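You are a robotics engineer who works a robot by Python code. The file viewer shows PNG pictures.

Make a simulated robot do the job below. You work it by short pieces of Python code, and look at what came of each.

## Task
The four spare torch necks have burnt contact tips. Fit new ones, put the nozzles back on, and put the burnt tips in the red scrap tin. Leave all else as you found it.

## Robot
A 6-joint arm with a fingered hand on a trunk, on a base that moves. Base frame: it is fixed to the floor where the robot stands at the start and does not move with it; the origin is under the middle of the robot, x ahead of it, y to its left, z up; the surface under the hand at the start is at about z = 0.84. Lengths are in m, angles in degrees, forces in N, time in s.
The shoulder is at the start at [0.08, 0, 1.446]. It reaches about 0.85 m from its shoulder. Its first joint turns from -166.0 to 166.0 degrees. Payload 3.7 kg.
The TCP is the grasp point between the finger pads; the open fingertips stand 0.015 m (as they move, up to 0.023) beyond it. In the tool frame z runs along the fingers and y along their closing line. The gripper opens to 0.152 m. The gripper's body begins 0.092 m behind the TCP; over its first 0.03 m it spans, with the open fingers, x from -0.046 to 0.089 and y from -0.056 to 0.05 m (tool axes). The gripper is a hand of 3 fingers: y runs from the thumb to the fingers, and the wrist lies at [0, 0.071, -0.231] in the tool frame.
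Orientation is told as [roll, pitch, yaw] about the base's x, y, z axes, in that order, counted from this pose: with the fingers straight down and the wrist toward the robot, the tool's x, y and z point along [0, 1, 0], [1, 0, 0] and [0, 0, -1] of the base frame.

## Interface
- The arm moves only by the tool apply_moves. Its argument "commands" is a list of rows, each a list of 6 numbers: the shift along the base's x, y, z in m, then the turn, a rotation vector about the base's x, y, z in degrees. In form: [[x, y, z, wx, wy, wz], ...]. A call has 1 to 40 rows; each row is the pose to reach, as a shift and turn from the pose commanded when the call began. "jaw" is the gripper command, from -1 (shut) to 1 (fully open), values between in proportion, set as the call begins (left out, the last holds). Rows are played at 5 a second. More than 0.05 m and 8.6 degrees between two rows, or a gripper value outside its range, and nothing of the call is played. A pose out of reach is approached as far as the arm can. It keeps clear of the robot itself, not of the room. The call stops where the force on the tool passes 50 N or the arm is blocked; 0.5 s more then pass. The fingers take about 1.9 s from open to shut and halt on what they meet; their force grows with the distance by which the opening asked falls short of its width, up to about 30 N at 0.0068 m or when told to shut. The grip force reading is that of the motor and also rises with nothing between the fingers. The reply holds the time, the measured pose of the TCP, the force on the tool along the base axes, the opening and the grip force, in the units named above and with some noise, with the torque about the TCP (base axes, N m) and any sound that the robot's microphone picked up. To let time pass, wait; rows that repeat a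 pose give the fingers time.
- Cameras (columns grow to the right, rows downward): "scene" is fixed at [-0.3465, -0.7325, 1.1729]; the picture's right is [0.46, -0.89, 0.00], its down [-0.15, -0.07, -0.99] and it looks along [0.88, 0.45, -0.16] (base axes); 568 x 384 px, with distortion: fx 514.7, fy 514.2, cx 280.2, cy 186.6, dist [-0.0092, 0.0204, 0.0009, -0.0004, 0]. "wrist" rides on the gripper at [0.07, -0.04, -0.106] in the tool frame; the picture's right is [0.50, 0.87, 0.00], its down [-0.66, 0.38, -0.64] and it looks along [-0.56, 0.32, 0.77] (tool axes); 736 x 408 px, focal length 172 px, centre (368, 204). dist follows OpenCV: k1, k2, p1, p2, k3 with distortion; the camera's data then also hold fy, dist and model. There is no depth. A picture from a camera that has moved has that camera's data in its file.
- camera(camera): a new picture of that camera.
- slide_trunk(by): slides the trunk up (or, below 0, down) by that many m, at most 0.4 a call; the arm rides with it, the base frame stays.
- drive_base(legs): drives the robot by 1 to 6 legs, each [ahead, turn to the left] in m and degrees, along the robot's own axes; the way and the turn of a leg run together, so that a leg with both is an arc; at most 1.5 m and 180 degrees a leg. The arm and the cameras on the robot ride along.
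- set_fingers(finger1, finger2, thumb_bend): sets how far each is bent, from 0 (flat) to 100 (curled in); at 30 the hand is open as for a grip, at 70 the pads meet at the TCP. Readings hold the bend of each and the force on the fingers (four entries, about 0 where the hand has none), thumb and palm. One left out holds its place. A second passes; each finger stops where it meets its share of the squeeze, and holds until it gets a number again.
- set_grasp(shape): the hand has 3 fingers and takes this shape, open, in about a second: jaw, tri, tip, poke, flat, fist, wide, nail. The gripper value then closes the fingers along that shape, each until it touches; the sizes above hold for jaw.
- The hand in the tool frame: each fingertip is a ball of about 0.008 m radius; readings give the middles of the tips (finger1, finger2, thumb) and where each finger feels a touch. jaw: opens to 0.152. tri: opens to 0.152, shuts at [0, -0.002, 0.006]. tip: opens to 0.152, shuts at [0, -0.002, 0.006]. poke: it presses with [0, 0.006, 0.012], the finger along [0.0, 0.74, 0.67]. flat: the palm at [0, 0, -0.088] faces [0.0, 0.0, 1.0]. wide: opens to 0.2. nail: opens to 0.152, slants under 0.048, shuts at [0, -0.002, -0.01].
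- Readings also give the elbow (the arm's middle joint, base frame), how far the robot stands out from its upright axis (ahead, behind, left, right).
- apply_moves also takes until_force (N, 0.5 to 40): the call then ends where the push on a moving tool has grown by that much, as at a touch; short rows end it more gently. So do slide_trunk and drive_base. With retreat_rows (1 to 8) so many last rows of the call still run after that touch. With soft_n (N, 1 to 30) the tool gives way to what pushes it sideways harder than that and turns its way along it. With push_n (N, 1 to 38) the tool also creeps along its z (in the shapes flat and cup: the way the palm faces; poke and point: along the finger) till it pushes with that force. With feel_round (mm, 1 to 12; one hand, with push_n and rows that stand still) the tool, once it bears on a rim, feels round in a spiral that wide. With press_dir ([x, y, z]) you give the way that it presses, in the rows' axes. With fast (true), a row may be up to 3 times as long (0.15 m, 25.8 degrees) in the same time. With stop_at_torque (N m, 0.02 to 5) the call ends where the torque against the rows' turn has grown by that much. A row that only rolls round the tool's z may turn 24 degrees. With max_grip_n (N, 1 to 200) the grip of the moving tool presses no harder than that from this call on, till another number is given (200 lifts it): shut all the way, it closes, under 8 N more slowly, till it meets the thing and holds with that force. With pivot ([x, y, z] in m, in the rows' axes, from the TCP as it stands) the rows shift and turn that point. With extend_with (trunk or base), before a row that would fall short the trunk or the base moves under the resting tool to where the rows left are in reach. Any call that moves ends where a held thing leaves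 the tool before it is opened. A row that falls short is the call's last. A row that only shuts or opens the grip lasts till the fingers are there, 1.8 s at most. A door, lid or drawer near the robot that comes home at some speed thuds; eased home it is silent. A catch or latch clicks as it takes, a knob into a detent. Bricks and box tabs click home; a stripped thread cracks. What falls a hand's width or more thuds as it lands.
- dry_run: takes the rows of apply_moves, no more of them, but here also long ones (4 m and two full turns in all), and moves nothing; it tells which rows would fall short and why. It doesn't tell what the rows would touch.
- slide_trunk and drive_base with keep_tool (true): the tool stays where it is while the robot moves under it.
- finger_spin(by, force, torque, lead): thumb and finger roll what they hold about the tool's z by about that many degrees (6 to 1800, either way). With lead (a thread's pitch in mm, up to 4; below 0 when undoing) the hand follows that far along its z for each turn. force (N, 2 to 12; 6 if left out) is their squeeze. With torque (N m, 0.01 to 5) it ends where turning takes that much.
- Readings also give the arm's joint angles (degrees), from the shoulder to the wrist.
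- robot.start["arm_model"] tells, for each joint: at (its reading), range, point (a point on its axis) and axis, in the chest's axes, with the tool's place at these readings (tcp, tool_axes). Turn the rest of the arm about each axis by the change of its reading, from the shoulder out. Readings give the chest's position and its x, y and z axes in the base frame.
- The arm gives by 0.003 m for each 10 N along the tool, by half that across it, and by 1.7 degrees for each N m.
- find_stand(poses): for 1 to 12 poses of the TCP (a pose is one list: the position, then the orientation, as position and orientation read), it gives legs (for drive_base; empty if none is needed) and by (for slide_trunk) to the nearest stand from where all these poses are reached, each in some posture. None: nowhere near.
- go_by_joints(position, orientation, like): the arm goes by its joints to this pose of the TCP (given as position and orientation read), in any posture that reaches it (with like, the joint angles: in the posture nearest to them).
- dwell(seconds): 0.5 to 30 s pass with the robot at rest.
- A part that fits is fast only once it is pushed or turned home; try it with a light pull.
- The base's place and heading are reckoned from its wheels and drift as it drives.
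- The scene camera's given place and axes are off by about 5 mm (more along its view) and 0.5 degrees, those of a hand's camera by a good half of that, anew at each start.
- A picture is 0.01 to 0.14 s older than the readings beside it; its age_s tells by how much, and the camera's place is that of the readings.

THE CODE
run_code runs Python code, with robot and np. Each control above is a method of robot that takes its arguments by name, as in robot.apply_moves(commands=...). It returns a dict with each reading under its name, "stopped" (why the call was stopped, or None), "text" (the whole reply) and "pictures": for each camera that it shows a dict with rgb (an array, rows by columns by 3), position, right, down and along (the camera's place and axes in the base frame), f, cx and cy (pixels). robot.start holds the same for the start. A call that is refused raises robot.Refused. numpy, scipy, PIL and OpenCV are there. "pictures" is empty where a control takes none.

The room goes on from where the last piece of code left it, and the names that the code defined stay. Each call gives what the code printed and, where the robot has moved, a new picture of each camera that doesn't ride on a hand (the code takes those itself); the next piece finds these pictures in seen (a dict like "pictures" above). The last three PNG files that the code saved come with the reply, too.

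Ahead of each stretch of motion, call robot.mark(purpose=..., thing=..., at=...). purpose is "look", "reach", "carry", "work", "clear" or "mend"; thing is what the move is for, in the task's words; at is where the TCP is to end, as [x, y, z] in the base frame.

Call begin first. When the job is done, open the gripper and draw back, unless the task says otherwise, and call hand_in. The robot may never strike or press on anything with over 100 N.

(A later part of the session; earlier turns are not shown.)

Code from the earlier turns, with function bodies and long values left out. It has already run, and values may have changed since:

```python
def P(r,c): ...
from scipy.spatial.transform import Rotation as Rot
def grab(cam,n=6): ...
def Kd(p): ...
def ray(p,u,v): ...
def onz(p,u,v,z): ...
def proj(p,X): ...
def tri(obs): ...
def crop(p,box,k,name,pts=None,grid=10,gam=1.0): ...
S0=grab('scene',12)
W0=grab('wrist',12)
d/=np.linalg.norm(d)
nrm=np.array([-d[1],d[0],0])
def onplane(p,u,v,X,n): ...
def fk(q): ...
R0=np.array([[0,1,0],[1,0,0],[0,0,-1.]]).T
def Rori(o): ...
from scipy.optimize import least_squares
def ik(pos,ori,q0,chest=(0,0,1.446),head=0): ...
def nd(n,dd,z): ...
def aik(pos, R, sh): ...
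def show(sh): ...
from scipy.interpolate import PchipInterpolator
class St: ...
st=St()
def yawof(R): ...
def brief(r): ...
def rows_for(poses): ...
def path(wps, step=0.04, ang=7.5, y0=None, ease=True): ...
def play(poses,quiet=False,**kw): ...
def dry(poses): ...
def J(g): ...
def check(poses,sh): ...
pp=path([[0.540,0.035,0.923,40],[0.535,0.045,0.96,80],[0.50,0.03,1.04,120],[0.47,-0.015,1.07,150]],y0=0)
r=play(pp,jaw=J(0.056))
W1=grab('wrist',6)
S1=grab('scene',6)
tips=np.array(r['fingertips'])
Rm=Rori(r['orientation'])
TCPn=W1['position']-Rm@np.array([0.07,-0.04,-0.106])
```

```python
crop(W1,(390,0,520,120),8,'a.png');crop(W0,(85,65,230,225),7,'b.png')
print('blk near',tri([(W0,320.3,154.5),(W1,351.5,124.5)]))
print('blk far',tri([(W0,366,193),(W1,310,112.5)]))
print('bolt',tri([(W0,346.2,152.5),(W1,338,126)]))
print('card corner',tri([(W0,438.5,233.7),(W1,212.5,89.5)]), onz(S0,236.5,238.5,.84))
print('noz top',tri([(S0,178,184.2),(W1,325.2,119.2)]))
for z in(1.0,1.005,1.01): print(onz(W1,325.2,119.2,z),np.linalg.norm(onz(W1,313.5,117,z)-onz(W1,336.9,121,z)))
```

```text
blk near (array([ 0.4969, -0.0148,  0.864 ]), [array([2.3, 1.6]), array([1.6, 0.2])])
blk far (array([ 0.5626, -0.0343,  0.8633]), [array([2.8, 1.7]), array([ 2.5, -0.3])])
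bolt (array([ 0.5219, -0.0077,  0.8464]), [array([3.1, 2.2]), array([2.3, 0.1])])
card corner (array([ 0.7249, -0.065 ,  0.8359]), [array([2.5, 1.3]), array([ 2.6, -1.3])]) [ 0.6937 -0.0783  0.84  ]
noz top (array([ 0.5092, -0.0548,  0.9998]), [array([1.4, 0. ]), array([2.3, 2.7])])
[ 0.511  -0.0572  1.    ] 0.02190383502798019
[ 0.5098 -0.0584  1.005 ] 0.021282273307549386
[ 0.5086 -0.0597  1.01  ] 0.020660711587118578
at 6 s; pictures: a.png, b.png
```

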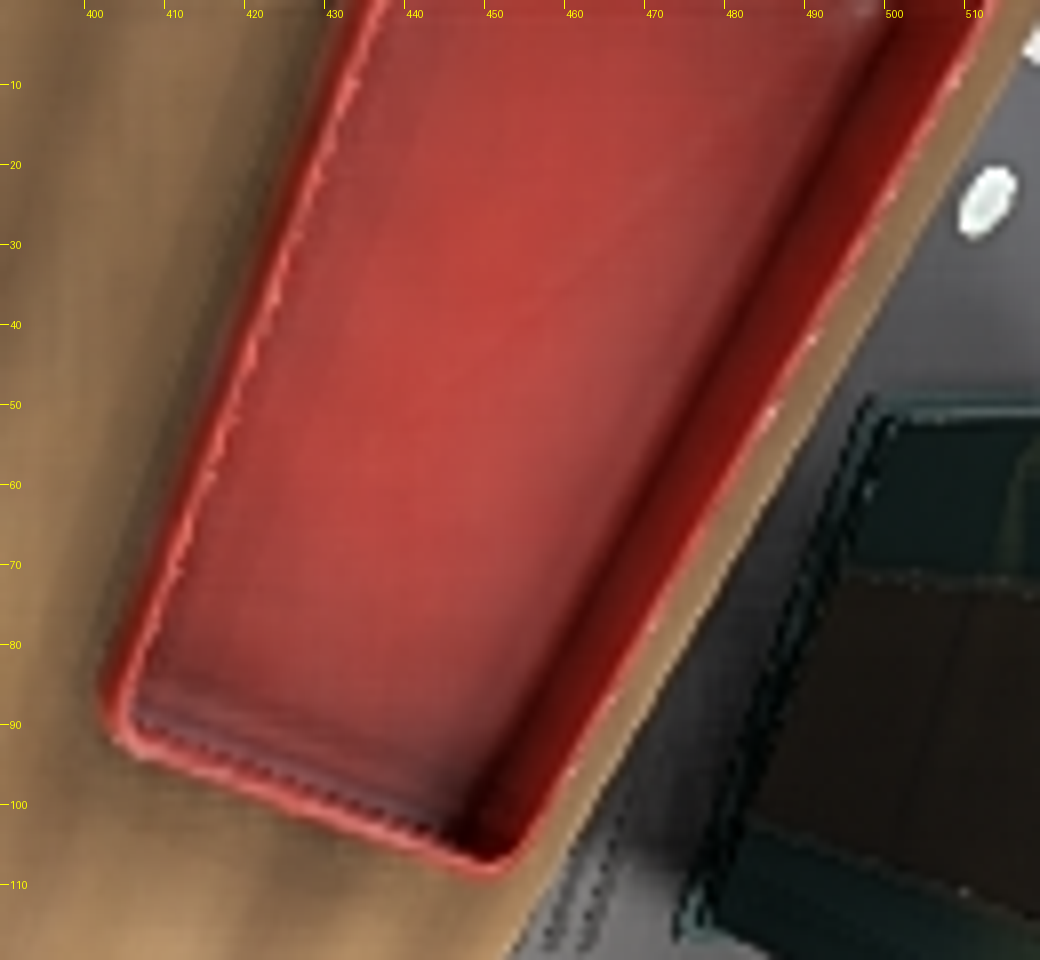

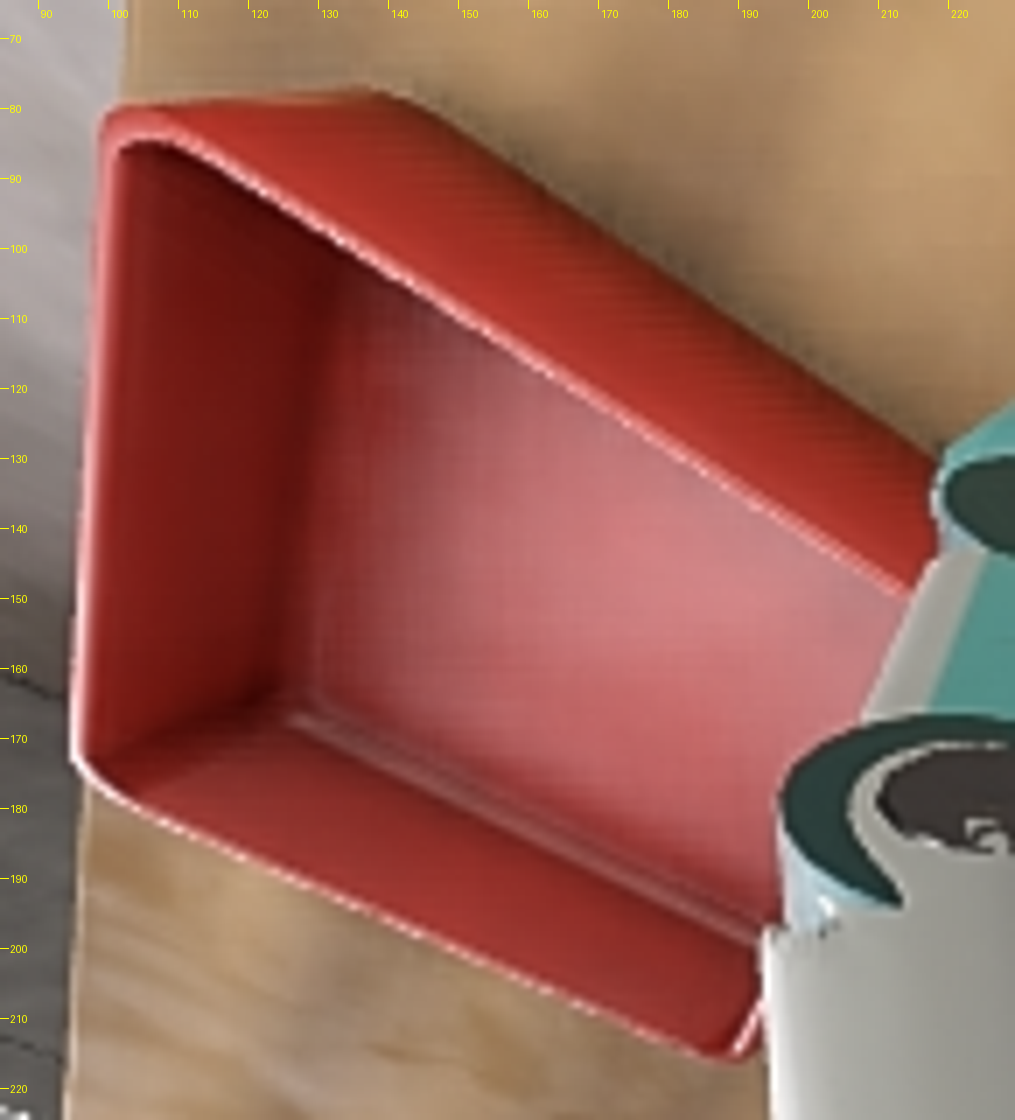

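```python
for c in[(79,358),(102,348),(116,351),(122,370)]:
    X,e=tri([(S0,528.5,331.5),(W0,*c)]);print(c,X,e,X@nrm,X@d)
for top,bot in[((79,358),(111,325)),((102,348),(115,333)),((116,351),(130,333)),((122,370),(148,336))]:
    B=onz(W0,*bot,0.85);rr=ray(W0,*top);t=np.linalg.norm((B-W0['position'])[:2])/np.linalg.norm(rr[:2]);print(B@nrm,B@d,W0['position']+t*rr)
print('scene cam in W0',proj(W0,S0['position']),proj(W0,[-0.3465,-0.7325,0.3]))
print('green',[ (round(onz(W0,*q,0.85)@nrm,3),round(onz(W0,*q,0.85)@d,3)) for q in[(116,300),(183,314),(97,317),(172,330)]])
```

```text
(79, 358) [ 0.1784 -0.7326  0.9527] [array([-0.2,  0.6]), array([-0.1,  0.3])] 0.37826564405879287 0.6522613117724667
(102, 348) [ 0.2033 -0.7314  0.9371] [array([-1.9,  5.1]), array([-1. ,  2.7])] 0.40175930527358467 0.644068957353221
(116, 351) [ 0.2283 -0.7331  0.9339] [array([ 0.5, -1.2]), array([ 0.2, -0.7])] 0.4262681048252197 0.6386084832539398
(122, 370) [ 0.2562 -0.737   0.9459] [array([  6. , -20.7]), array([  4.1, -12.1])] 0.45407968326829584 0.6344712219234294
0.3576533223606669 0.8719261740920563 [ 0.0965 -0.9375  0.9325]
0.37348633614687127 0.9907556376602684 [ 0.08   -1.0566  0.8926]
0.4114832163436714 0.9509485015920492 [ 0.1295 -1.0297  0.9004]
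0.46338966837014767 0.9549974428964776 [ 0.1769 -1.0478  0.9438]
scene cam in W0 [-2518.1034   976.4145] [102.8602 143.9317]
green [(np.float64(0.354), np.float64(0.581)), (np.float64(0.497), np.float64(0.577)), (np.float64(0.324), np.float64(0.796)), (np.float64(0.51), np.float64(0.794))]
at 6 s; pictures: none, as the robot has not moved
```

```python
robot.mark(purpose='reach',thing='spare torch necks',at=[0.37,-0.42,1.07])
r=robot.drive_base(legs=[[0,-104.6],[0.372,0],[0,99]]); print(r['text']); st.last=r
st.pos=np.array(r['position']);st.R=Rori(r['orientation'])
W2=grab('wrist',6); crop(W2,(0,0,736,408),2,'w.png',grid=50)
```

```text
time: 16.3
position: [0.3599, -0.4203, 1.0695]
orientation: [-0.1, 0.2, 144.1]
contact_force: [-0.6, -0.4, -0.9]
ft_torque: [-0.01, -0.01, 0.0]
finger_gap: 0.056
finger_force: 0.1
shape: tip
bend: [55.0, 55.0, 55.0]
finger forces: [0.0, 0.1, 0.0, 0.1, 0.0, 0.0]
fingertips: [[0.0311, 0.0176, 0.0059], [-0.0308, 0.0177, 0.0057], [-0.0002, -0.0357, 0.0058]]
joint angles: [-3.0, 16.0, 0.0, 122.6, -20.9, -102.4, -158.4]
elbow: [0.1067, -0.3677, 1.1293]
trunk travel left (down, up): [-0.806, 0.034]
robot x, y, heading: [-0.1014, -0.3546, -5.9]
stands out: [0.54, 0.268, 0.304, 0.304]
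chest position: [-0.1032, -0.3527, 1.4451]
chest axes: [[0.9945, -0.1047, 0.0], [0.1047, 0.9945, -0.0002], [0.0, 0.0002, 1.0]]
at 16 s; pictures: scene, w.png
```

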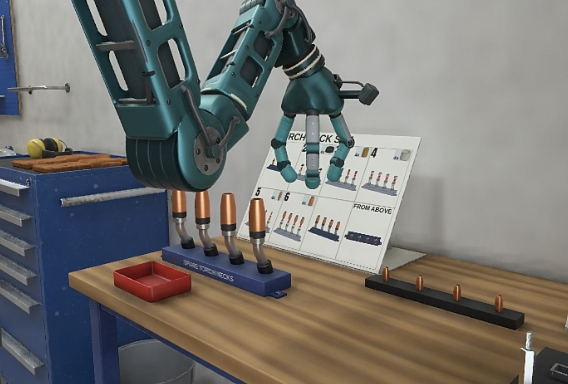

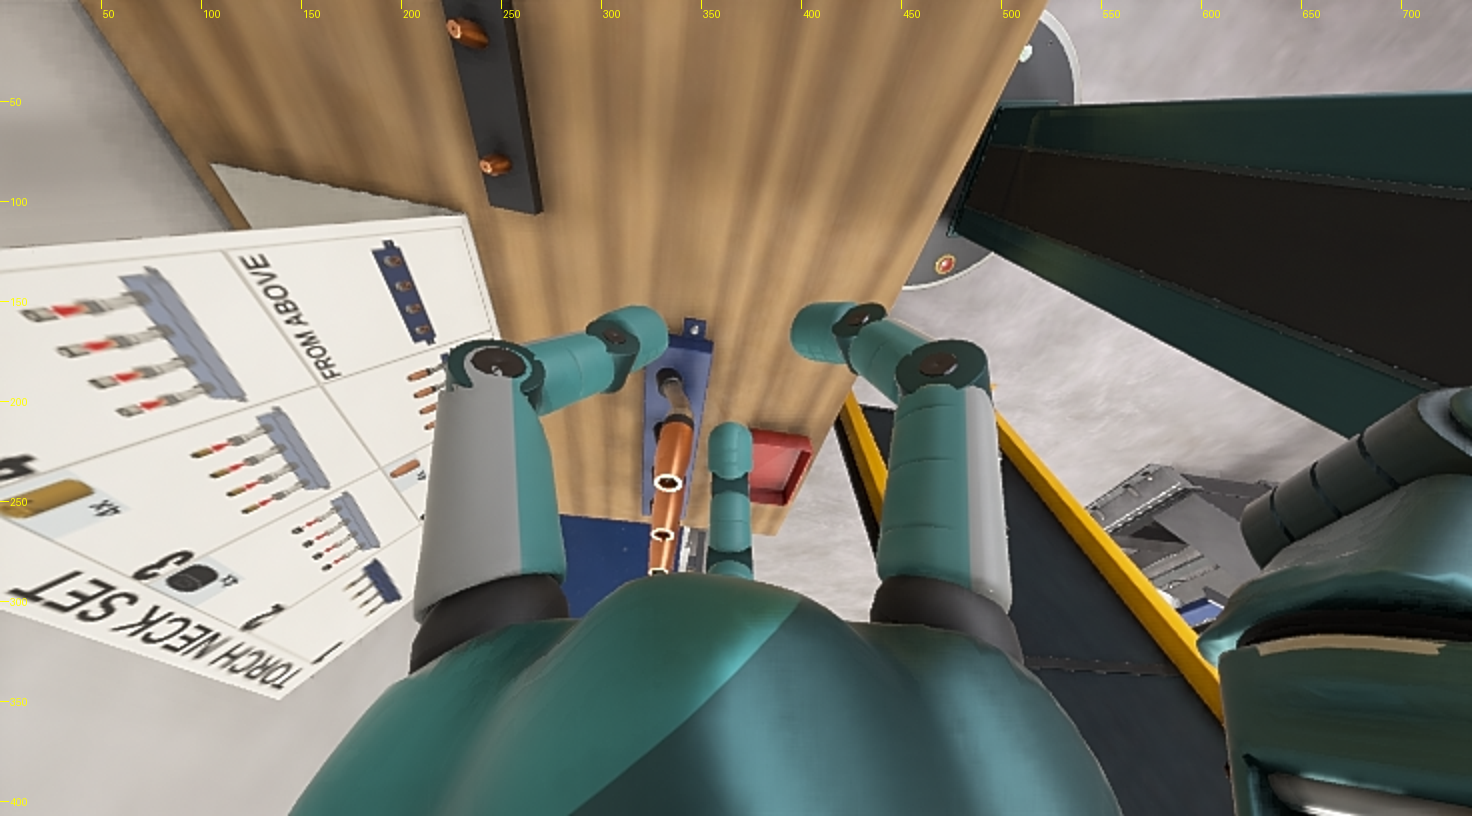

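```python
print(np.array([robot.camera(camera='wrist')['pictures']['wrist']['position'] for _ in range(5)]))
crop(W2,(300,150,420,295),9,'a.png');crop(W2,(205,0,290,120),10,'b.png')
S2=grab('scene',6);tips=np.array(r['fingertips']);Rm=Rori(r['orientation'])
crop(S2,(255,70,385,200),8,'c.png',pts=proj(S2,np.array(r['position'])+tips@Rm.T))
```

```text
[[ 0.352  -0.5008  1.1774]
 [ 0.352  -0.5008  1.1774]
 [ 0.352  -0.5008  1.1774]
 [ 0.352  -0.5008  1.1774]
 [ 0.352  -0.5008  1.1774]]
at 16 s; pictures: a.png, b.png, c.png
```

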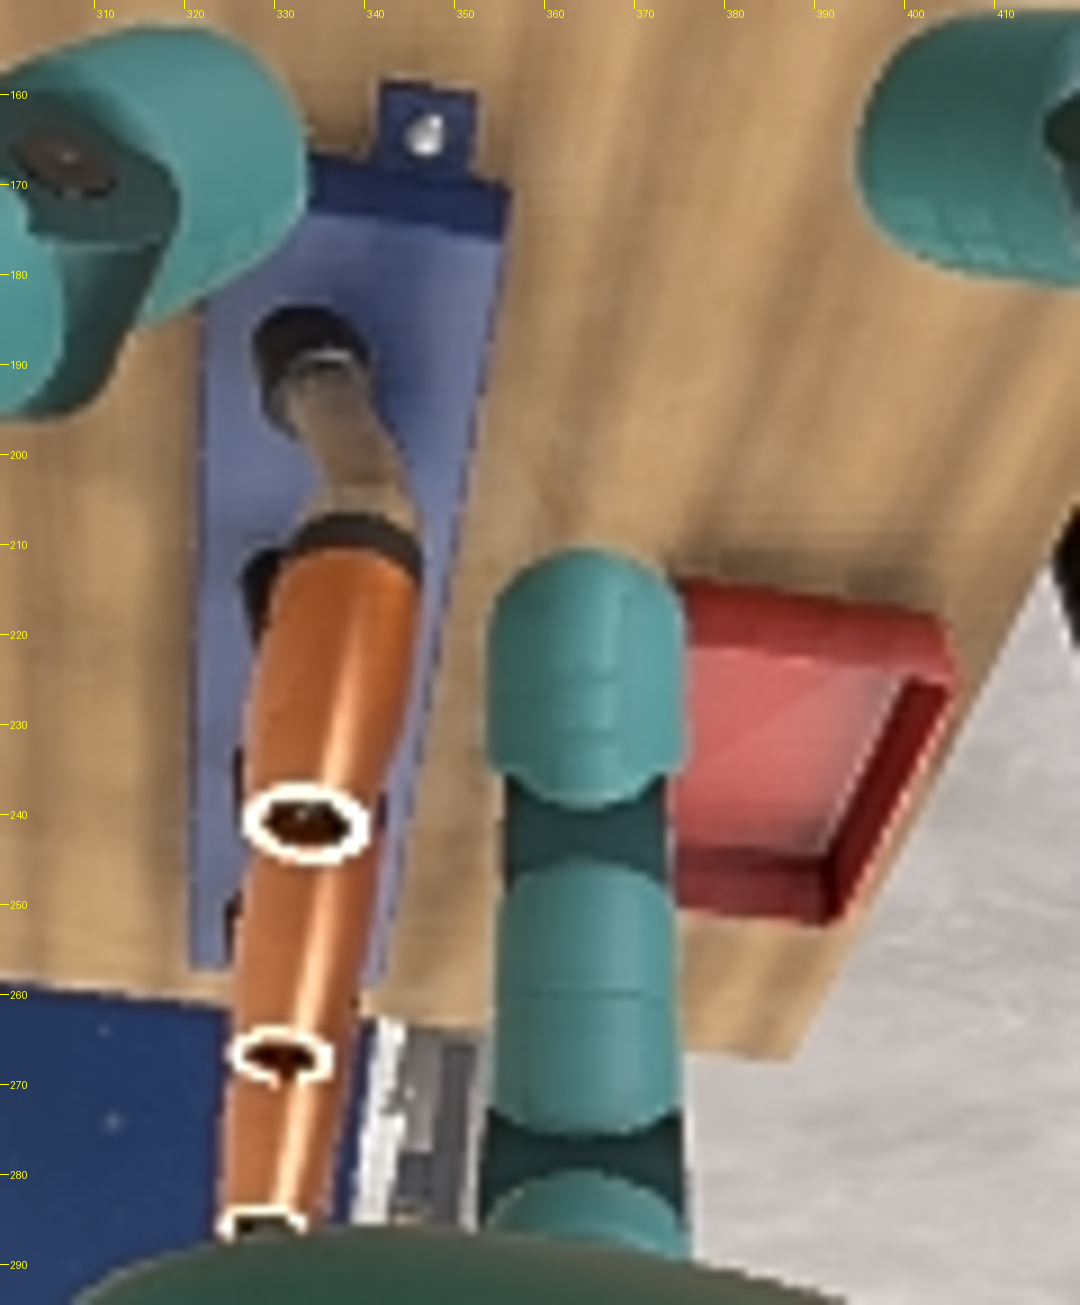

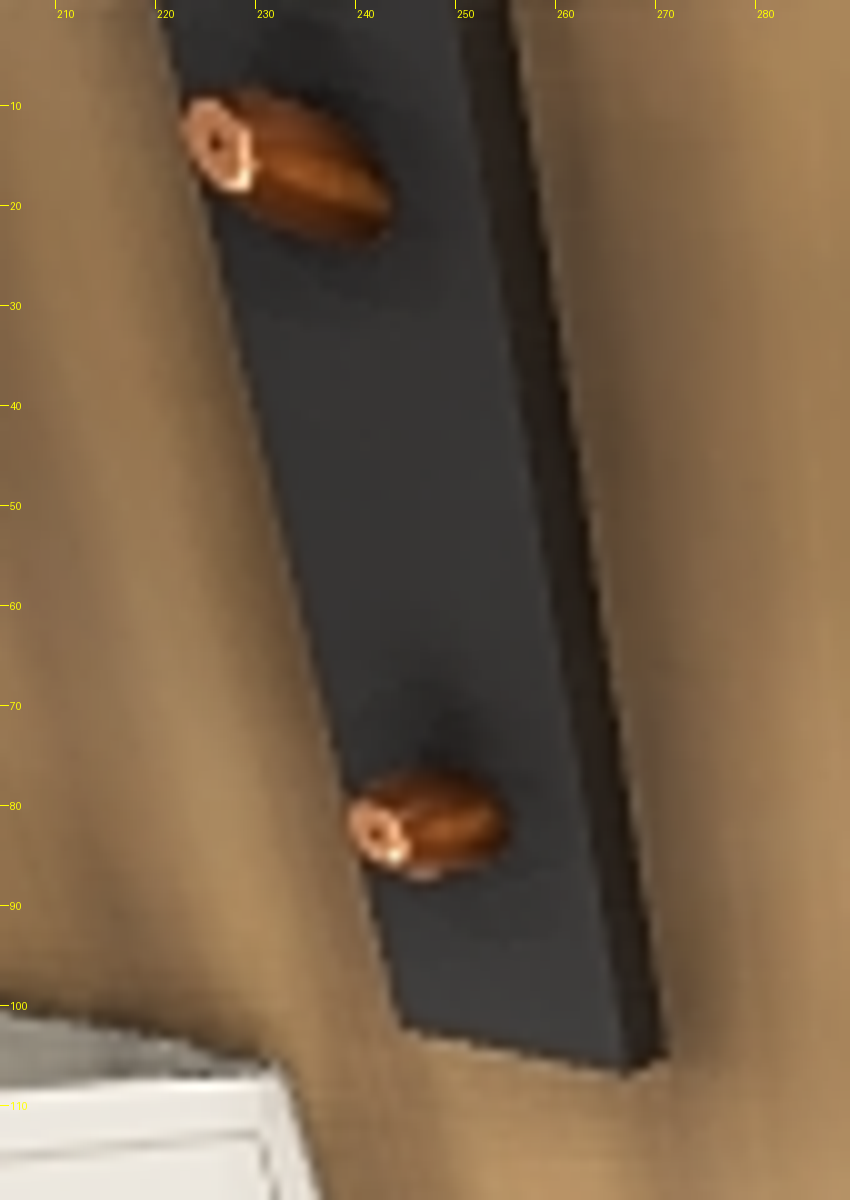

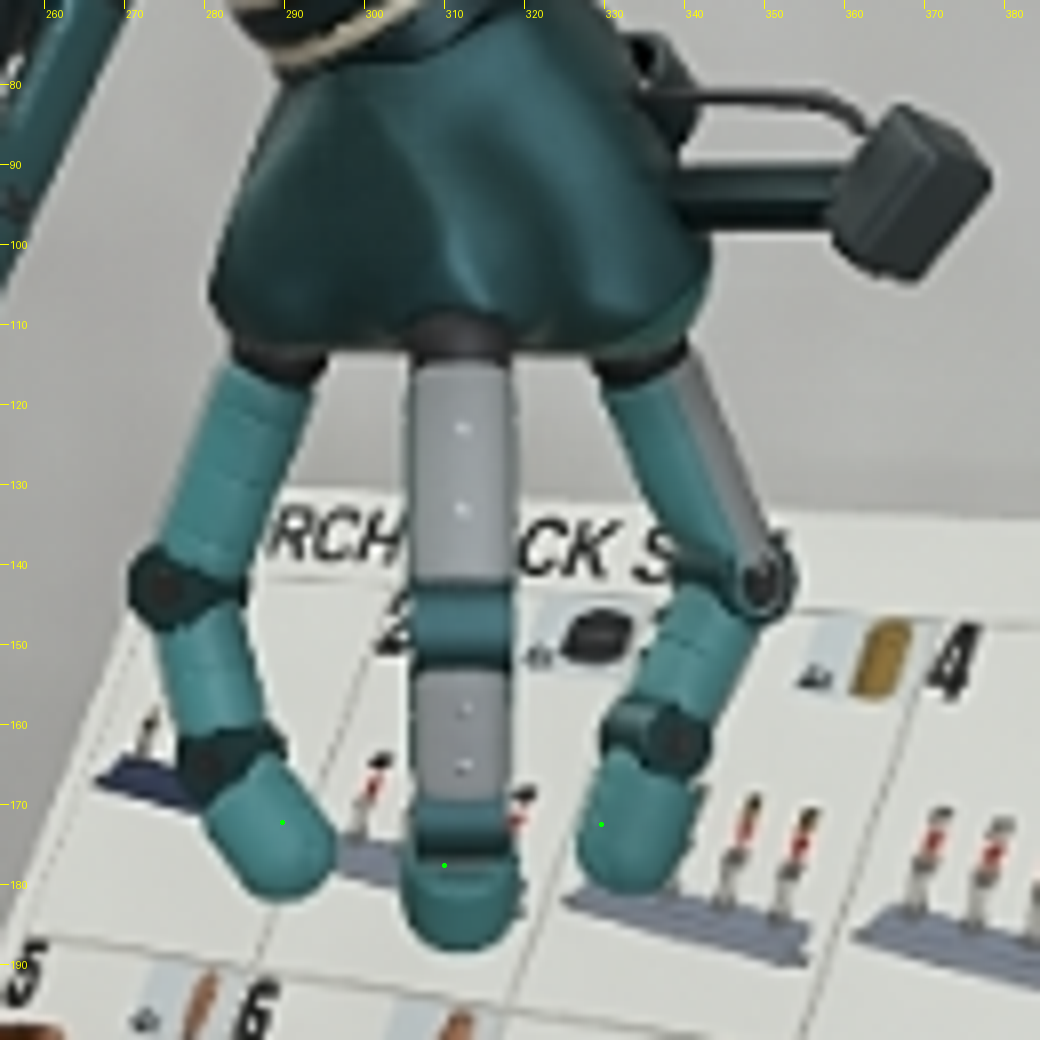

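```python
CP=np.array([0.07,-0.04,-0.106])
def camcorr(p,c):  # c: rotvec(3) and shift(3) in the camera's own axes
    M=np.stack([p['right'],p['down'],p['along']],1); U,_,Vt=np.linalg.svd(M); M=U@Vt
    M2=M@Rot.from_rotvec(c[:3]).as_matrix(); q={k:v for k,v in p.items()}
    q['position']=p['position']+M@c[3:]; q['right'],q['down'],q['along']=M2.T; return q
def odo(p,o):
    Rz=Rot.from_rotvec([0,0,o[2]]).as_matrix(); c=np.array([-0.1,-0.355,0]); q=dict(p)
    q['position']=Rz@(p['position']-c)+c+[o[0],o[1],0]
    for k in('right','down','along'): q[k]=Rz@p[k]
    return q
V={'S':S0,'W0':W0,'W1':W1,'W2':W2}
OB={'bNLt':dict(S=(161.7,248),W0=(320.3,154.5),W1=(351.5,124.5)),'bNLb':dict(S=(162,259),W0=(324.8,144.5)),
'bFLt':dict(W0=(366,193),W1=(310,112.5),W2=(320.7,257.3)),'bNRt':dict(S=(264,282),W2=(355.2,176.3)),'bNRb':dict(S=(264,296.5),W2=(356.3,170.3)),
'boltL':dict(W0=(346.2,152.5),W1=(338,126)),'boltR':dict(S=(278,292.7),W2=(346.8,164.3)),
'n1':dict(S=(178,184.2),W1=(325.2,119.2)),'n2':dict(S=(201.3,188.3),W2=(328.7,285.7)),'n3':dict(S=(227.2,193),W2=(330.7,266.7)),'n4':dict(S=(256.3,198.4),W2=(333.6,241)),
't1':dict(S=(385.3,266.7),W2=(242.2,82.8)),'t2':dict(S=(419.3,275.2),W2=(226,13.7)),'rb':dict(S=(364.7,286),W2=(271.2,105)),'rt':dict(S=(364.7,278.5),W2=(267,107)),
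'cL':dict(S=(236.5,238),W0=(438.5,233.7),W1=(212.5,89.5)),'cR':dict(S=(378,273.5),W2=(232,107)),'tc':dict(S=(68.5,273),W2=(387.5,267.3))}
KNOWN={}
def BA(verbose=True):
    global cw,cs,od,PT
    names=list(OB); X0=np.array([tri([(V[k],*uv) for k,uv in OB[n].items()])[0] for n in names])
    def views(x):
        out={}
        for k,p in V.items():
            if k=='S': out[k]=odo(camcorr(p,x[6:12]),x[12:15])
            elif k in('W0','W1'): out[k]=odo(camcorr(p,x[:6]),x[12:15])
            else: out[k]=camcorr(p,x[:6])
        return out
    def f(x):
        vs=views(x);X=x[15:].reshape(-1,3);res=[];I={n:i for i,n in enumerate(names)}
        for i,n in enumerate(names):
            for k,uv in OB[n].items(): res+=list((proj(vs[k],X[i])-uv)/0.5)
        res+=list(x[:3]/0.006)+list(x[3:6]/0.003)+list(x[6:9]/0.009)+list(x[9:12]/[.005,.005,.01])+list(x[12:15]/[.01,.01,.02])
        for grp in(['n1','n2','n3','n4'],['bNLt','bFLt','bNRt'],['bNLb','bNRb','rb','tc'],['t1','t2']):
            z=X[[I[g] for g in grp],2];res+=list((z-z.mean())/0.0004)
        N=X[[I[g] for g in['n1','n2','n3','n4']]];res+=list((np.diff(N,2,axis=0)[:,:2]/0.0003).ravel())
        for n,xy in KNOWN.items(): res+=list((X[I[n],:2]-xy)/0.0004)
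        return np.array(res)
    s=least_squares(f,np.r_[np.zeros(15),X0.ravel()],x_scale=0.005,loss='soft_l1');x=s.x
    cw,cs,od=x[:6],x[6:12],x[12:15];PT=dict(zip(names,x[15:].reshape(-1,3)));vs=views(x)
    print('cw',cw,'cs',cs,'od',od,'cost',s.cost)
    if verbose:
        for n in names: print(n,PT[n],{k:np.round(proj(vs[k],PT[n])-uv,1).tolist() for k,uv in OB[n].items()})
BA()
def Wc(p): return camcorr(p,cw)
def Sc(p): return odo(camcorr(p,cs),od)
```

```text
cw [-0.0008  0.0055  0.0053  0.0022  0.0003  0.    ] cs [ 0.0024  0.0027  0.0078  0.0012  0.0006 -0.0035] od [-0.0096  0.0013  0.0037] cost 6.943389585446623
bNLt [ 0.4861 -0.0105  0.8623] {'S': [-0.1, -0.0], 'W0': [-0.3, 0.0], 'W1': [-1.0, 0.2]}
bNLb [ 0.4862 -0.01    0.8365] {'S': [-0.0, 0.4], 'W0': [0.0, 0.0]}
bFLt [ 0.5511 -0.0295  0.8623] {'W0': [0.0, 0.1], 'W1': [0.3, 0.1], 'W2': [-0.5, -0.1]}
bNRt [ 0.3943 -0.3151  0.8624] {'S': [-0.0, 0.3], 'W2': [-0.1, 0.0]}
bNRb [ 0.3932 -0.3151  0.8364] {'S': [-0.1, 0.1], 'W2': [-0.1, -0.1]}
boltL [ 0.5105 -0.0032  0.8439] {'W0': [0.1, 0.1], 'W1': [0.2, -0.0]}
boltR [ 0.4106 -0.3339  0.8409] {'S': [-0.1, -0.0], 'W2': [-0.0, -0.1]}
n1 [ 0.4959 -0.0543  1.0038] {'S': [0.1, 0.1], 'W1': [-0.0, 0.0]}
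n2 [ 0.4729 -0.1307  1.0039] {'S': [0.1, 0.1], 'W2': [0.1, 0.1]}
n3 [ 0.4498 -0.207   1.0038] {'S': [0.1, 0.1], 'W2': [0.1, 0.1]}
n4 [ 0.4267 -0.2834  1.0038] {'S': [-0.0, -0.1], 'W2': [-0.1, -0.0]}
t1 [ 0.5302 -0.4927  0.8759] {'S': [0.2, 0.0], 'W2': [0.1, 0.1]}
t2 [ 0.5111 -0.5582  0.8759] {'S': [0.3, -0.1], 'W2': [0.1, 0.1]}
rb [ 0.5218 -0.4568  0.8364] {'S': [-0.1, -0.1], 'W2': [-0.0, -0.1]}
rt [ 0.5233 -0.4562  0.8501] {'S': [0.0, -0.0], 'W2': [0.0, 0.0]}
cL [ 0.7127 -0.0593  0.8361] {'S': [-0.1, -0.3], 'W0': [0.3, -0.1], 'W1': [0.1, -0.4]}
cR [ 0.5886 -0.4614  0.8403] {'S': [-0.4, 0.0], 'W2': [-0.1, -0.2]}
tc [0.3342 0.103  0.8363] {'S': [0.1, -0.4], 'W2': [0.4, 0.0]}
at 16 s; pictures: none, as the robot has not moved
```

```python
def SH(): 
    r=st.last;return np.array(r['chest position'])+0.0799*np.array(r['chest axes'][0])
def sync(): st.pos=np.array(st.last['position']); st.R=Rori(st.last['orientation'])
robot.mark(purpose='reach',thing='nozzle of torch neck 4',at=[0.4267,-0.2834,0.975])
pp=path([[0.415,-0.305,1.058,155],[0.4267,-0.2834,1.03,157]]);check(pp,SH())
r=play(pp)
W3=grab('wrist',6); crop(W3,(280,100,460,300),6,'w.png',pts=proj(Wc(W3),[PT['n4'],PT['n3'],PT['bNRt'],PT['boltR']]))
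print(W3['position']-Rori(r['orientation'])@CP)
```

```text
[ 0.367 -0.404  1.069] 146 D0.363 th102 q5 -22 q7 -158 [ 0.11 -0.36  1.13]
[ 0.381 -0.373  1.068] 149 D0.375 th102 q5 -22 q7 -156 [ 0.12 -0.35  1.13]
[ 0.396 -0.343  1.065] 151 D0.390 th100 q5 -23 q7 -154 [ 0.13 -0.34  1.14]
[ 0.41  -0.314  1.06 ] 154 D0.409 th98 q5 -23 q7 -153 [ 0.13 -0.33  1.14]
[ 0.423 -0.29   1.043] 156 D0.430 th93 q5 -23 q7 -150 [ 0.13 -0.32  1.14]
[ 0.427 -0.283  1.03 ] 157 D0.440 th91 q5 -23 q7 -149 [ 0.13 -0.32  1.14]
stopped: None | time=17.9 position=[0.4286, -0.2815, 1.0277] orientation=[0.2, 0.0, 157.1] contact_force=[0.7, 0.2, 0.6] ft_torque=[-0.02, -0.02, 0.02] finger_gap=0.056 finger_force=0.0 finger forces=[0.0, 0.1, 0.1, 0.1, 0.0, 0.0] fingertips=[[0.0311, 0.0176, 0.0059], [-0.0308, 0.0177, 0.0057], [-0.0002, -0.0357, 0.0058]] joint angles=[-21.7, 22.6, 0.0, 100.8, -23.7, -90.1, -148.7] chest position=[-0.1032, -0.3531, 1.4451]
[ 0.4301 -0.2833  1.0291]
at 18 s; pictures: scene, w.png
```

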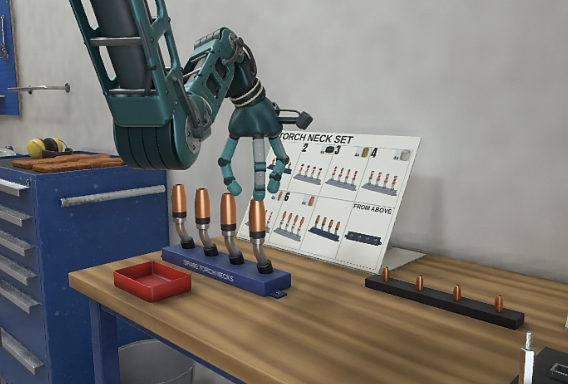

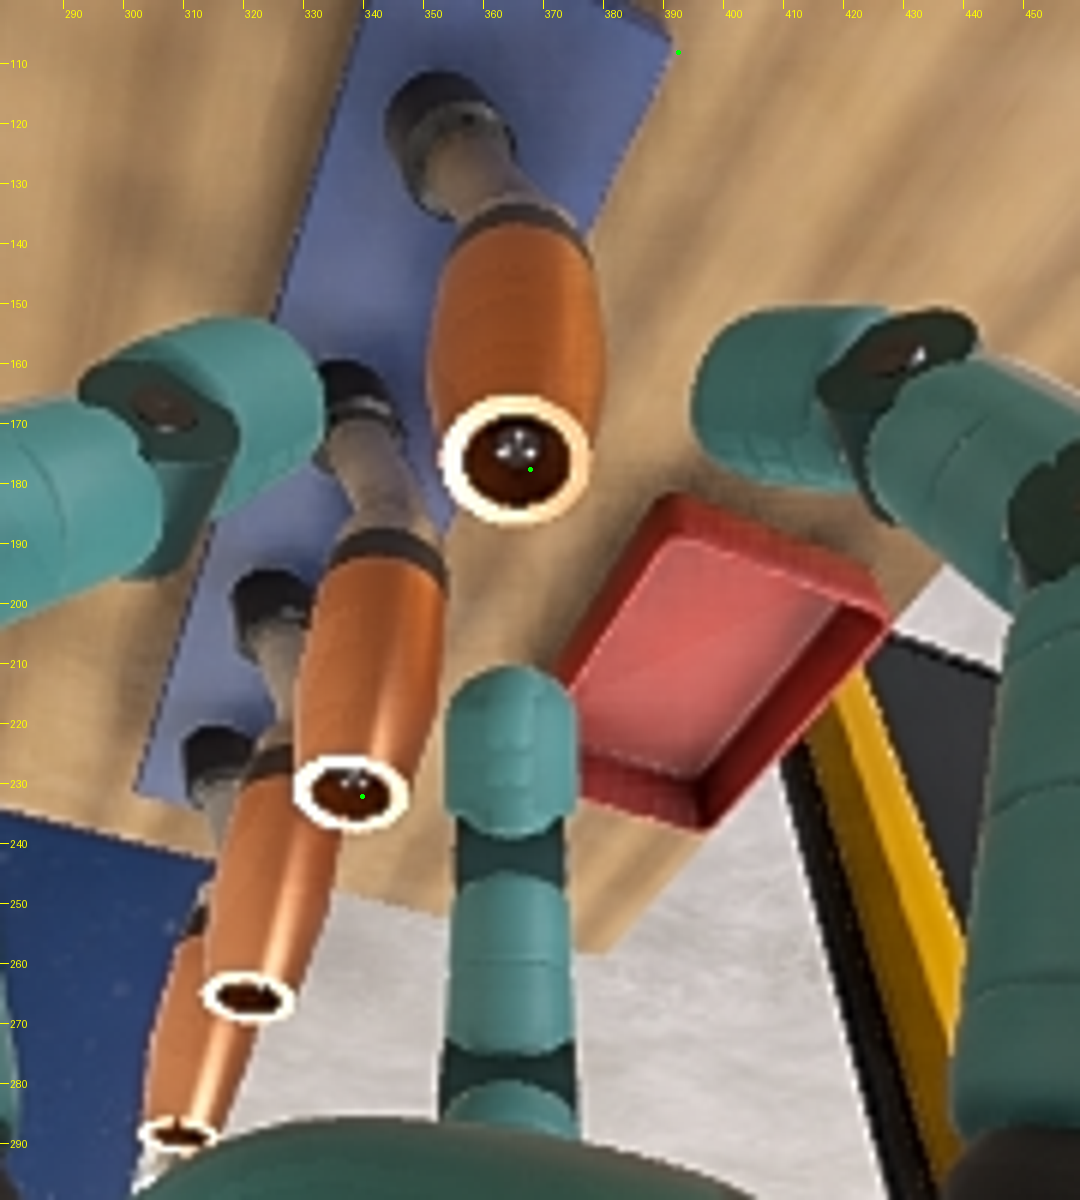

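```python
M0=np.stack([W0['right'],W0['down'],W0['along']],1); CT=R0.T@M0; U,_,Vt=np.linalg.svd(CT);CT=U@Vt
CP0=R0.T@(W0['position']-np.array(robot.start['position']));print(CT,CP0)
def pose(p=None):
    if p is None: p=robot.camera(camera='wrist')['pictures']['wrist']
    M=np.stack([p['right'],p['down'],p['along']],1);U,_,Vt=np.linalg.svd(M);R=U@Vt@CT.T
    return p['position']-R@CP0,R
def eul(R): return Rot.from_matrix(R@R0.T).as_euler('xyz',degrees=True)
for q in(W1,W2,W3,None):
    p_,R_=pose(q);print(p_,eul(R_))
V['W3']=W3
for n,uv in dict(n4=(365.5,176),n3=(338,231.5),n2=(320.8,265.5),n1=(309,288.5),bNRt=(392,107),bFLt=(301.8,231.3),tc=(380.3,258.5)).items(): OB[n]['W3']=uv
BA()
```

```text
[[ 0.499  -0.664  -0.5569]
 [ 0.8666  0.3823  0.3207]
 [-0.0001 -0.6427  0.7661]] [ 0.0673 -0.0385 -0.1065]
[ 0.4704 -0.0228  1.0699] [ -0.2608   0.2285 149.7555]
[ 0.3602 -0.4236  1.0709] [ -0.0859   0.0799 144.279 ]
[ 0.4303 -0.286   1.0288] [  0.0153  -0.0865 157.2174]
[ 0.4303 -0.286   1.0288] [  0.0153  -0.0865 157.2174]
cw [-0.0015 -0.0009  0.0175  0.0023  0.001   0.0004] cs [ 0.0032  0.0046  0.0087 -0.0015  0.0011 -0.0011] od [-0.0076  0.0069 -0.0092] cost 10.554256959686086
bNLt [ 0.4924 -0.0124  0.8633] {'S': [-0.1, -0.1], 'W0': [-0.3, -0.0], 'W1': [-0.9, 0.1]}
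bNLb [ 0.4925 -0.012   0.8375] {'S': [-0.0, 0.4], 'W0': [0.1, 0.0]}
bFLt [ 0.5565 -0.0331  0.8634] {'W0': [0.0, 0.0], 'W1': [0.5, -0.1], 'W2': [-0.7, -0.2], 'W3': [-0.2, 0.4]}
bNRt [ 0.3953 -0.3153  0.8635] {'S': [-0.1, 0.3], 'W2': [0.1, -0.1], 'W3': [-0.2, -0.0]}
bNRb [ 0.3947 -0.3151  0.8375] {'S': [-0.2, 0.1], 'W2': [-0.2, -0.1]}
boltL [ 0.5169 -0.0058  0.8454] {'W0': [0.1, 0.1], 'W1': [0.3, -0.0]}
boltR [ 0.4117 -0.3341  0.8419] {'S': [-0.1, -0.0], 'W2': [-0.1, -0.1]}
n1 [ 0.5018 -0.0561  1.0041] {'S': [0.0, 0.2], 'W1': [-0.2, 0.0], 'W3': [0.3, 0.2]}
n2 [ 0.4777 -0.132   1.0042] {'S': [0.0, 0.2], 'W2': [-0.1, 0.0], 'W3': [0.1, 0.0]}
n3 [ 0.4535 -0.208   1.0042] {'S': [0.1, 0.1], 'W2': [-0.1, 0.1], 'W3': [0.0, -0.1]}
n4 [ 0.4293 -0.2839  1.0041] {'S': [0.0, -0.1], 'W2': [-0.3, -0.1], 'W3': [0.1, 0.2]}
t1 [ 0.5289 -0.4941  0.8766] {'S': [0.2, 0.0], 'W2': [0.0, 0.1]}
t2 [ 0.5089 -0.5591  0.8766] {'S': [0.3, -0.1], 'W2': [0.1, 0.1]}
rb [ 0.5207 -0.4582  0.8374] {'S': [-0.1, -0.1], 'W2': [-0.0, -0.1]}
rt [ 0.5223 -0.4577  0.851 ] {'S': [0.0, -0.0], 'W2': [0.0, 0.0]}
cL [ 0.7158 -0.0667  0.8382] {'S': [0.3, -0.4], 'W0': [0.2, -0.1], 'W1': [0.3, -0.2]}
cR [ 0.5871 -0.4637  0.8413] {'S': [-0.5, 0.0], 'W2': [-0.1, -0.2]}
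tc [0.3429 0.1031 0.8373] {'S': [0.1, -0.4], 'W2': [-0.0, -0.1], 'W3': [0.3, 0.1]}
at 18 s; pictures: none, as the robot has not moved
```

```python
CP0=CP.copy()
def rel(shifts,**kw):
    return play([(st.pos+np.array(s,float),st.R) for s in shifts],**kw)
def look(name='w.png',box=(300,110,430,260),k=7,n=4,pts=None):
    p=grab('wrist',n); crop(p,box,k,name,pts=None if pts is None else proj(Wc(p),pts)); P_,R_=pose(p); print('cam-pose',P_,eul(R_),'cmd',st.pos); return p
p_,R_=pose(); st.pos=p_.copy()
r=play(path([[PT['n4'][0],PT['n4'][1],0.975,157]],step=0.025))
W4=look('a.png')
r=rel([[0,0,0]]*2,jaw=-1,max_grip_n=20)
print(r['text'])
W5=look('b.png')
```

```text
stopped: None | time=19.1 position=[0.4276, -0.2853, 0.9735] orientation=[0.1, 0.1, 157.1] contact_force=[0.1, -0.2, 1.1] ft_torque=[0.01, -0.01, 0.01] finger_gap=0.056 finger_force=0.1 finger forces=[0.1, 0.0, 0.0, 0.0, 0.0, 0.1] fingertips=[[0.0311, 0.0176, 0.0059], [-0.0308, 0.0177, 0.0057], [-0.0002, -0.0357, 0.0058]] joint angles=[-21.2, 19.1, 0.0, 94.0, -23.7, -80.4, -144.9] chest position=[-0.1032, -0.353, 1.4451]
cam-pose [ 0.4276 -0.2859  0.9746] [ -0.0578   0.0453 157.1127] cmd [ 0.4293 -0.2839  0.975 ]
stopped: None | time=21.6 position=[0.4277, -0.2849, 0.9733] orientation=[0.1, 0.1, 156.9] contact_force=[0.1, -0.1, 0.7] ft_torque=[-0.01, 0.0, -0.12] finger_gap=0.0265 finger_force=19.6 finger forces=[17.0, 17.7, 0.0, 0.0, 17.5, 0.0] fingertips=[[0.0175, 0.0108, 0.006], [-0.0183, 0.01, 0.0055], [0.0005, -0.0193, 0.0052]] joint angles=[-21.2, 19.1, 0.0, 94.0, -23.8, -80.5, -144.6] chest position=[-0.103, -0.3529, 1.4451]
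time: 21.6
position: [0.4277, -0.2849, 0.9733]
orientation: [0.1, 0.1, 156.9]
contact_force: [0.1, -0.1, 0.7]
mean force: [0.06, 0.08, 0.11]
ft_torque: [-0.01, 0.0, -0.12]
finger_gap: 0.0265
finger_force: 19.6
shape: tip
bend: [64.0, 64.0, 63.0]
finger forces: [17.0, 17.7, 0.0, 0.0, 17.5, 0.0]
fingertips: [[0.0175, 0.0108, 0.006], [-0.0183, 0.01, 0.0055], [0.0005, -0.0193, 0.0052]]
touch: [[0.013, 0.0066, 0.0057], [-0.0125, 0.0092, 0.0058], [-0.0016, -0.014, 0.0048]]
joint angles: [-21.2, 19.1, 0.0, 94.0, -23.8, -80.5, -144.6]
elbow: [0.1167, -0.321, 1.136]
joints allow a turn about the tool's z of: [70.0, -20.0]
trunk travel left (down, up): [-0.806, 0.034]
robot x, y, heading: [-0.1014, -0.3546, -5.9]
stands out: [0.587, 0.268, 0.304, 0.304]
chest position: [-0.103, -0.3529, 1.4451]
chest axes: [[0.9945, -0.1049, -0.0002], [0.1049, 0.9945, -0.0001], [0.0002, 0.0001, 1.0]]
cam-pose [ 0.4286 -0.2849  0.9743] [ -0.1423   0.0954 157.0018] cmd [ 0.4293 -0.2839  0.975 ]
at 22 s; pictures: scene, a.png, b.png
```

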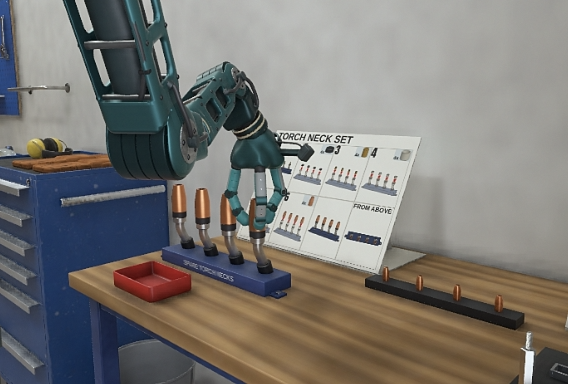

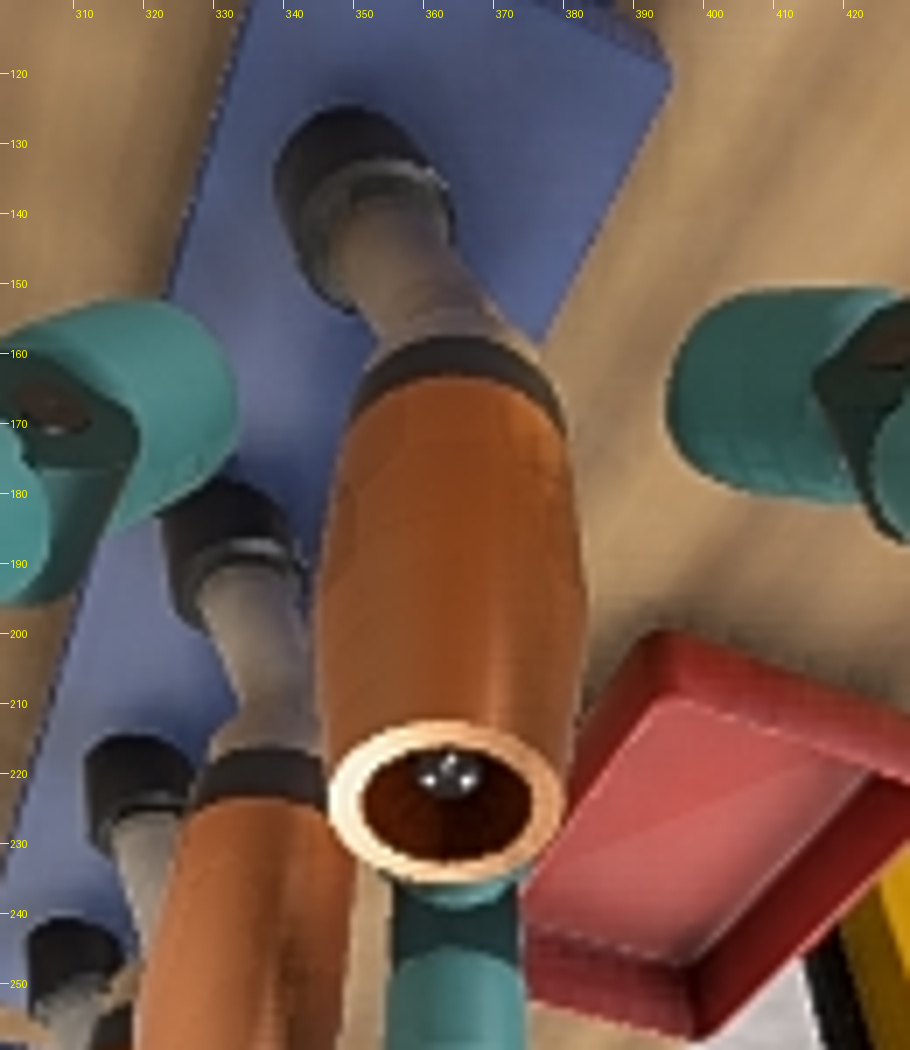

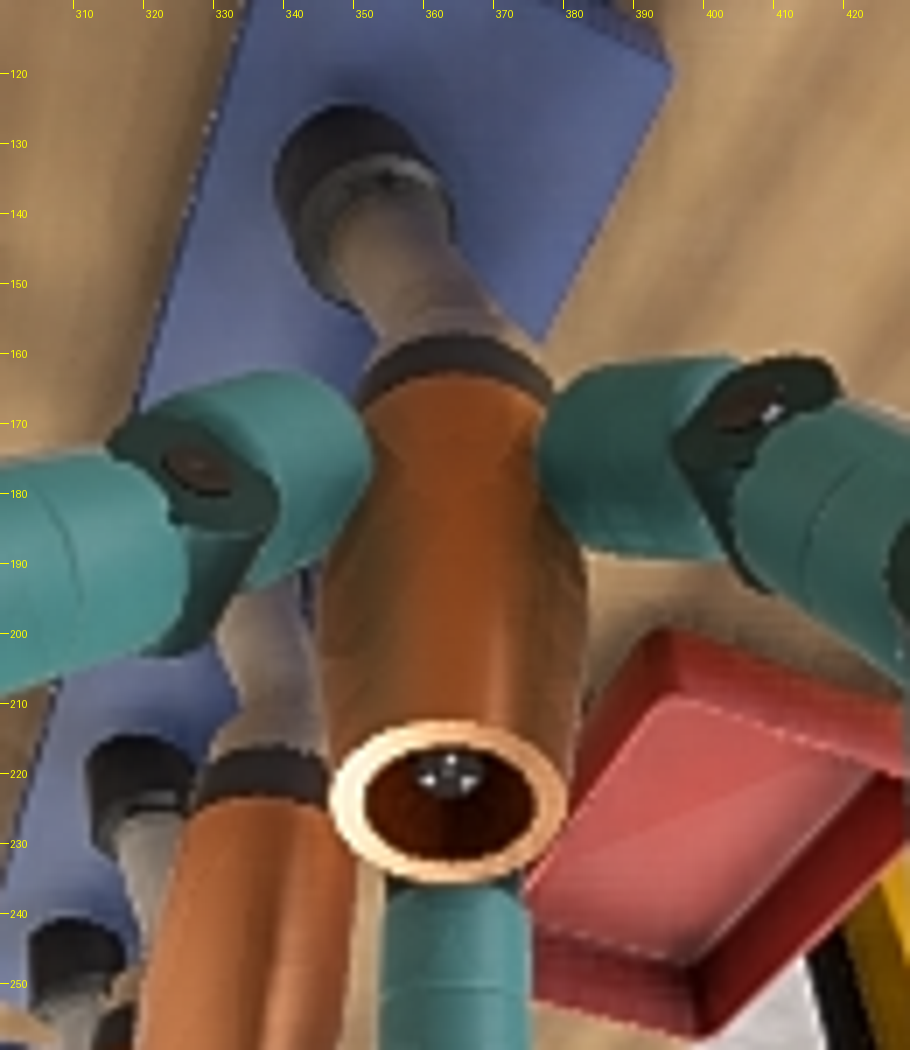

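```python
G4=st.pos.copy()
robot.mark(purpose='work',thing='nozzle of torch neck 4',at=[G4[0],G4[1],1.05])
r=rel([[0,0,0.002],[0,0,0.004]])
W6=look('a.png')
```

```text
stopped: None | time=22.4 position=[0.4265, -0.2842, 0.9754] orientation=[0.0, 0.0, 157.0] contact_force=[-0.5, 0.9, -8.9] ft_torque=[0.03, 0.01, -0.03] finger_gap=0.0265 finger_force=20.3 finger forces=[16.0, 16.6, 0.0, 0.0, 16.4, 0.0] fingertips=[[0.0175, 0.0108, 0.006], [-0.0183, 0.01, 0.0055], [0.0005, -0.0193, 0.0052]] joint angles=[-21.3, 19.2, 0.0, 94.3, -23.8, -81.0, -144.9] chest position=[-0.1019, -0.3531, 1.445]
cam-pose [ 0.4289 -0.285   0.9765] [  0.0814  -0.1302 157.0171] cmd [ 0.4293 -0.2839  0.979 ]
at 22 s; pictures: scene, a.png
```

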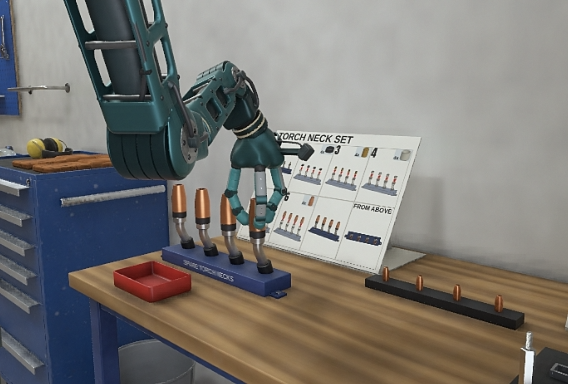

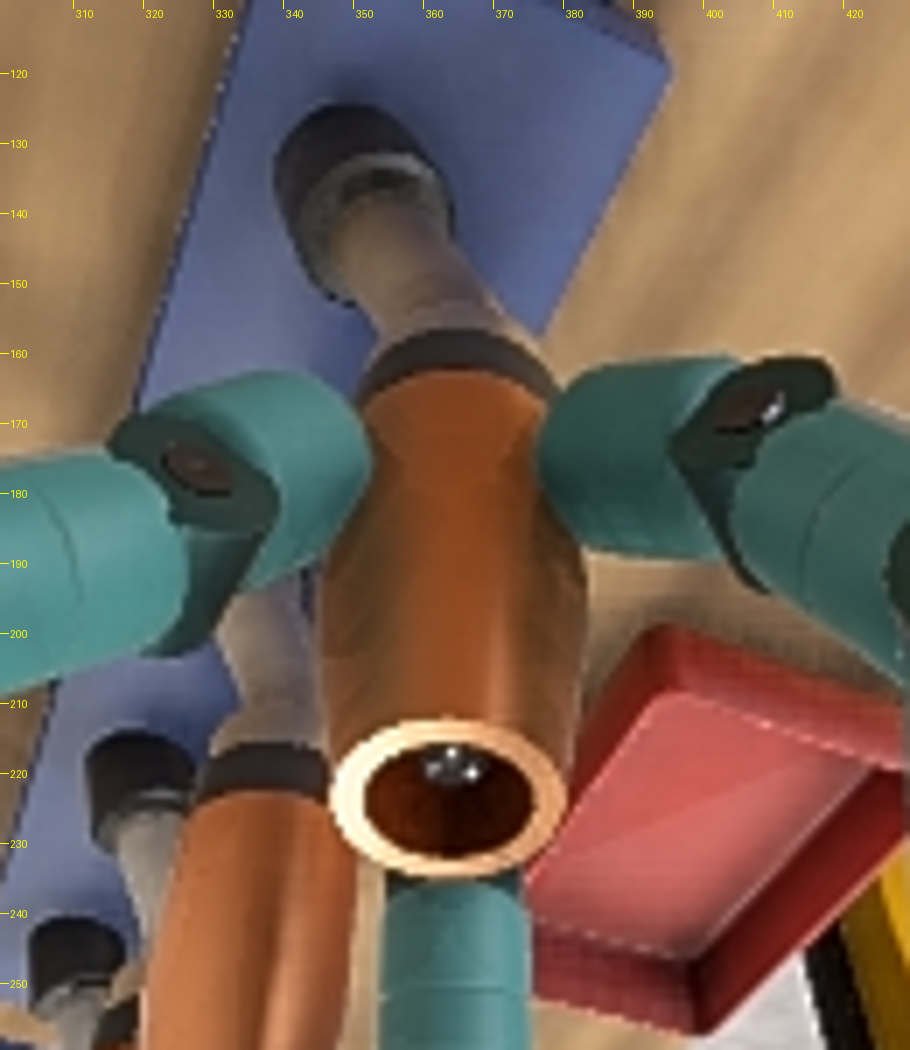

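```python
r=rel([[0,0,0.002],[0,0,0.004]])
W7=look('a.png')
```

```text
stopped: None | time=23.7 position=[0.4256, -0.2846, 0.9851] orientation=[-0.1, 0.0, 157.2] contact_force=[-0.1, -0.2, -0.8] ft_torque=[-0.01, 0.01, 0.03] finger_gap=0.0269 finger_force=13.6 finger forces=[12.6, 13.3, 0.0, 0.0, 12.0, 0.0] fingertips=[[0.0176, 0.0094, 0.0047], [-0.0183, 0.01, 0.0055], [-0.0002, -0.021, 0.0049]] joint angles=[-21.3, 19.4, 0.0, 95.8, -23.7, -82.3, -145.6] chest position=[-0.103, -0.3535, 1.4448]
cam-pose [ 0.4262 -0.2848  0.9845] [ -0.1203   0.15   157.1595] cmd [ 0.4293 -0.2839  0.983 ]
at 24 s; pictures: scene, a.png
```

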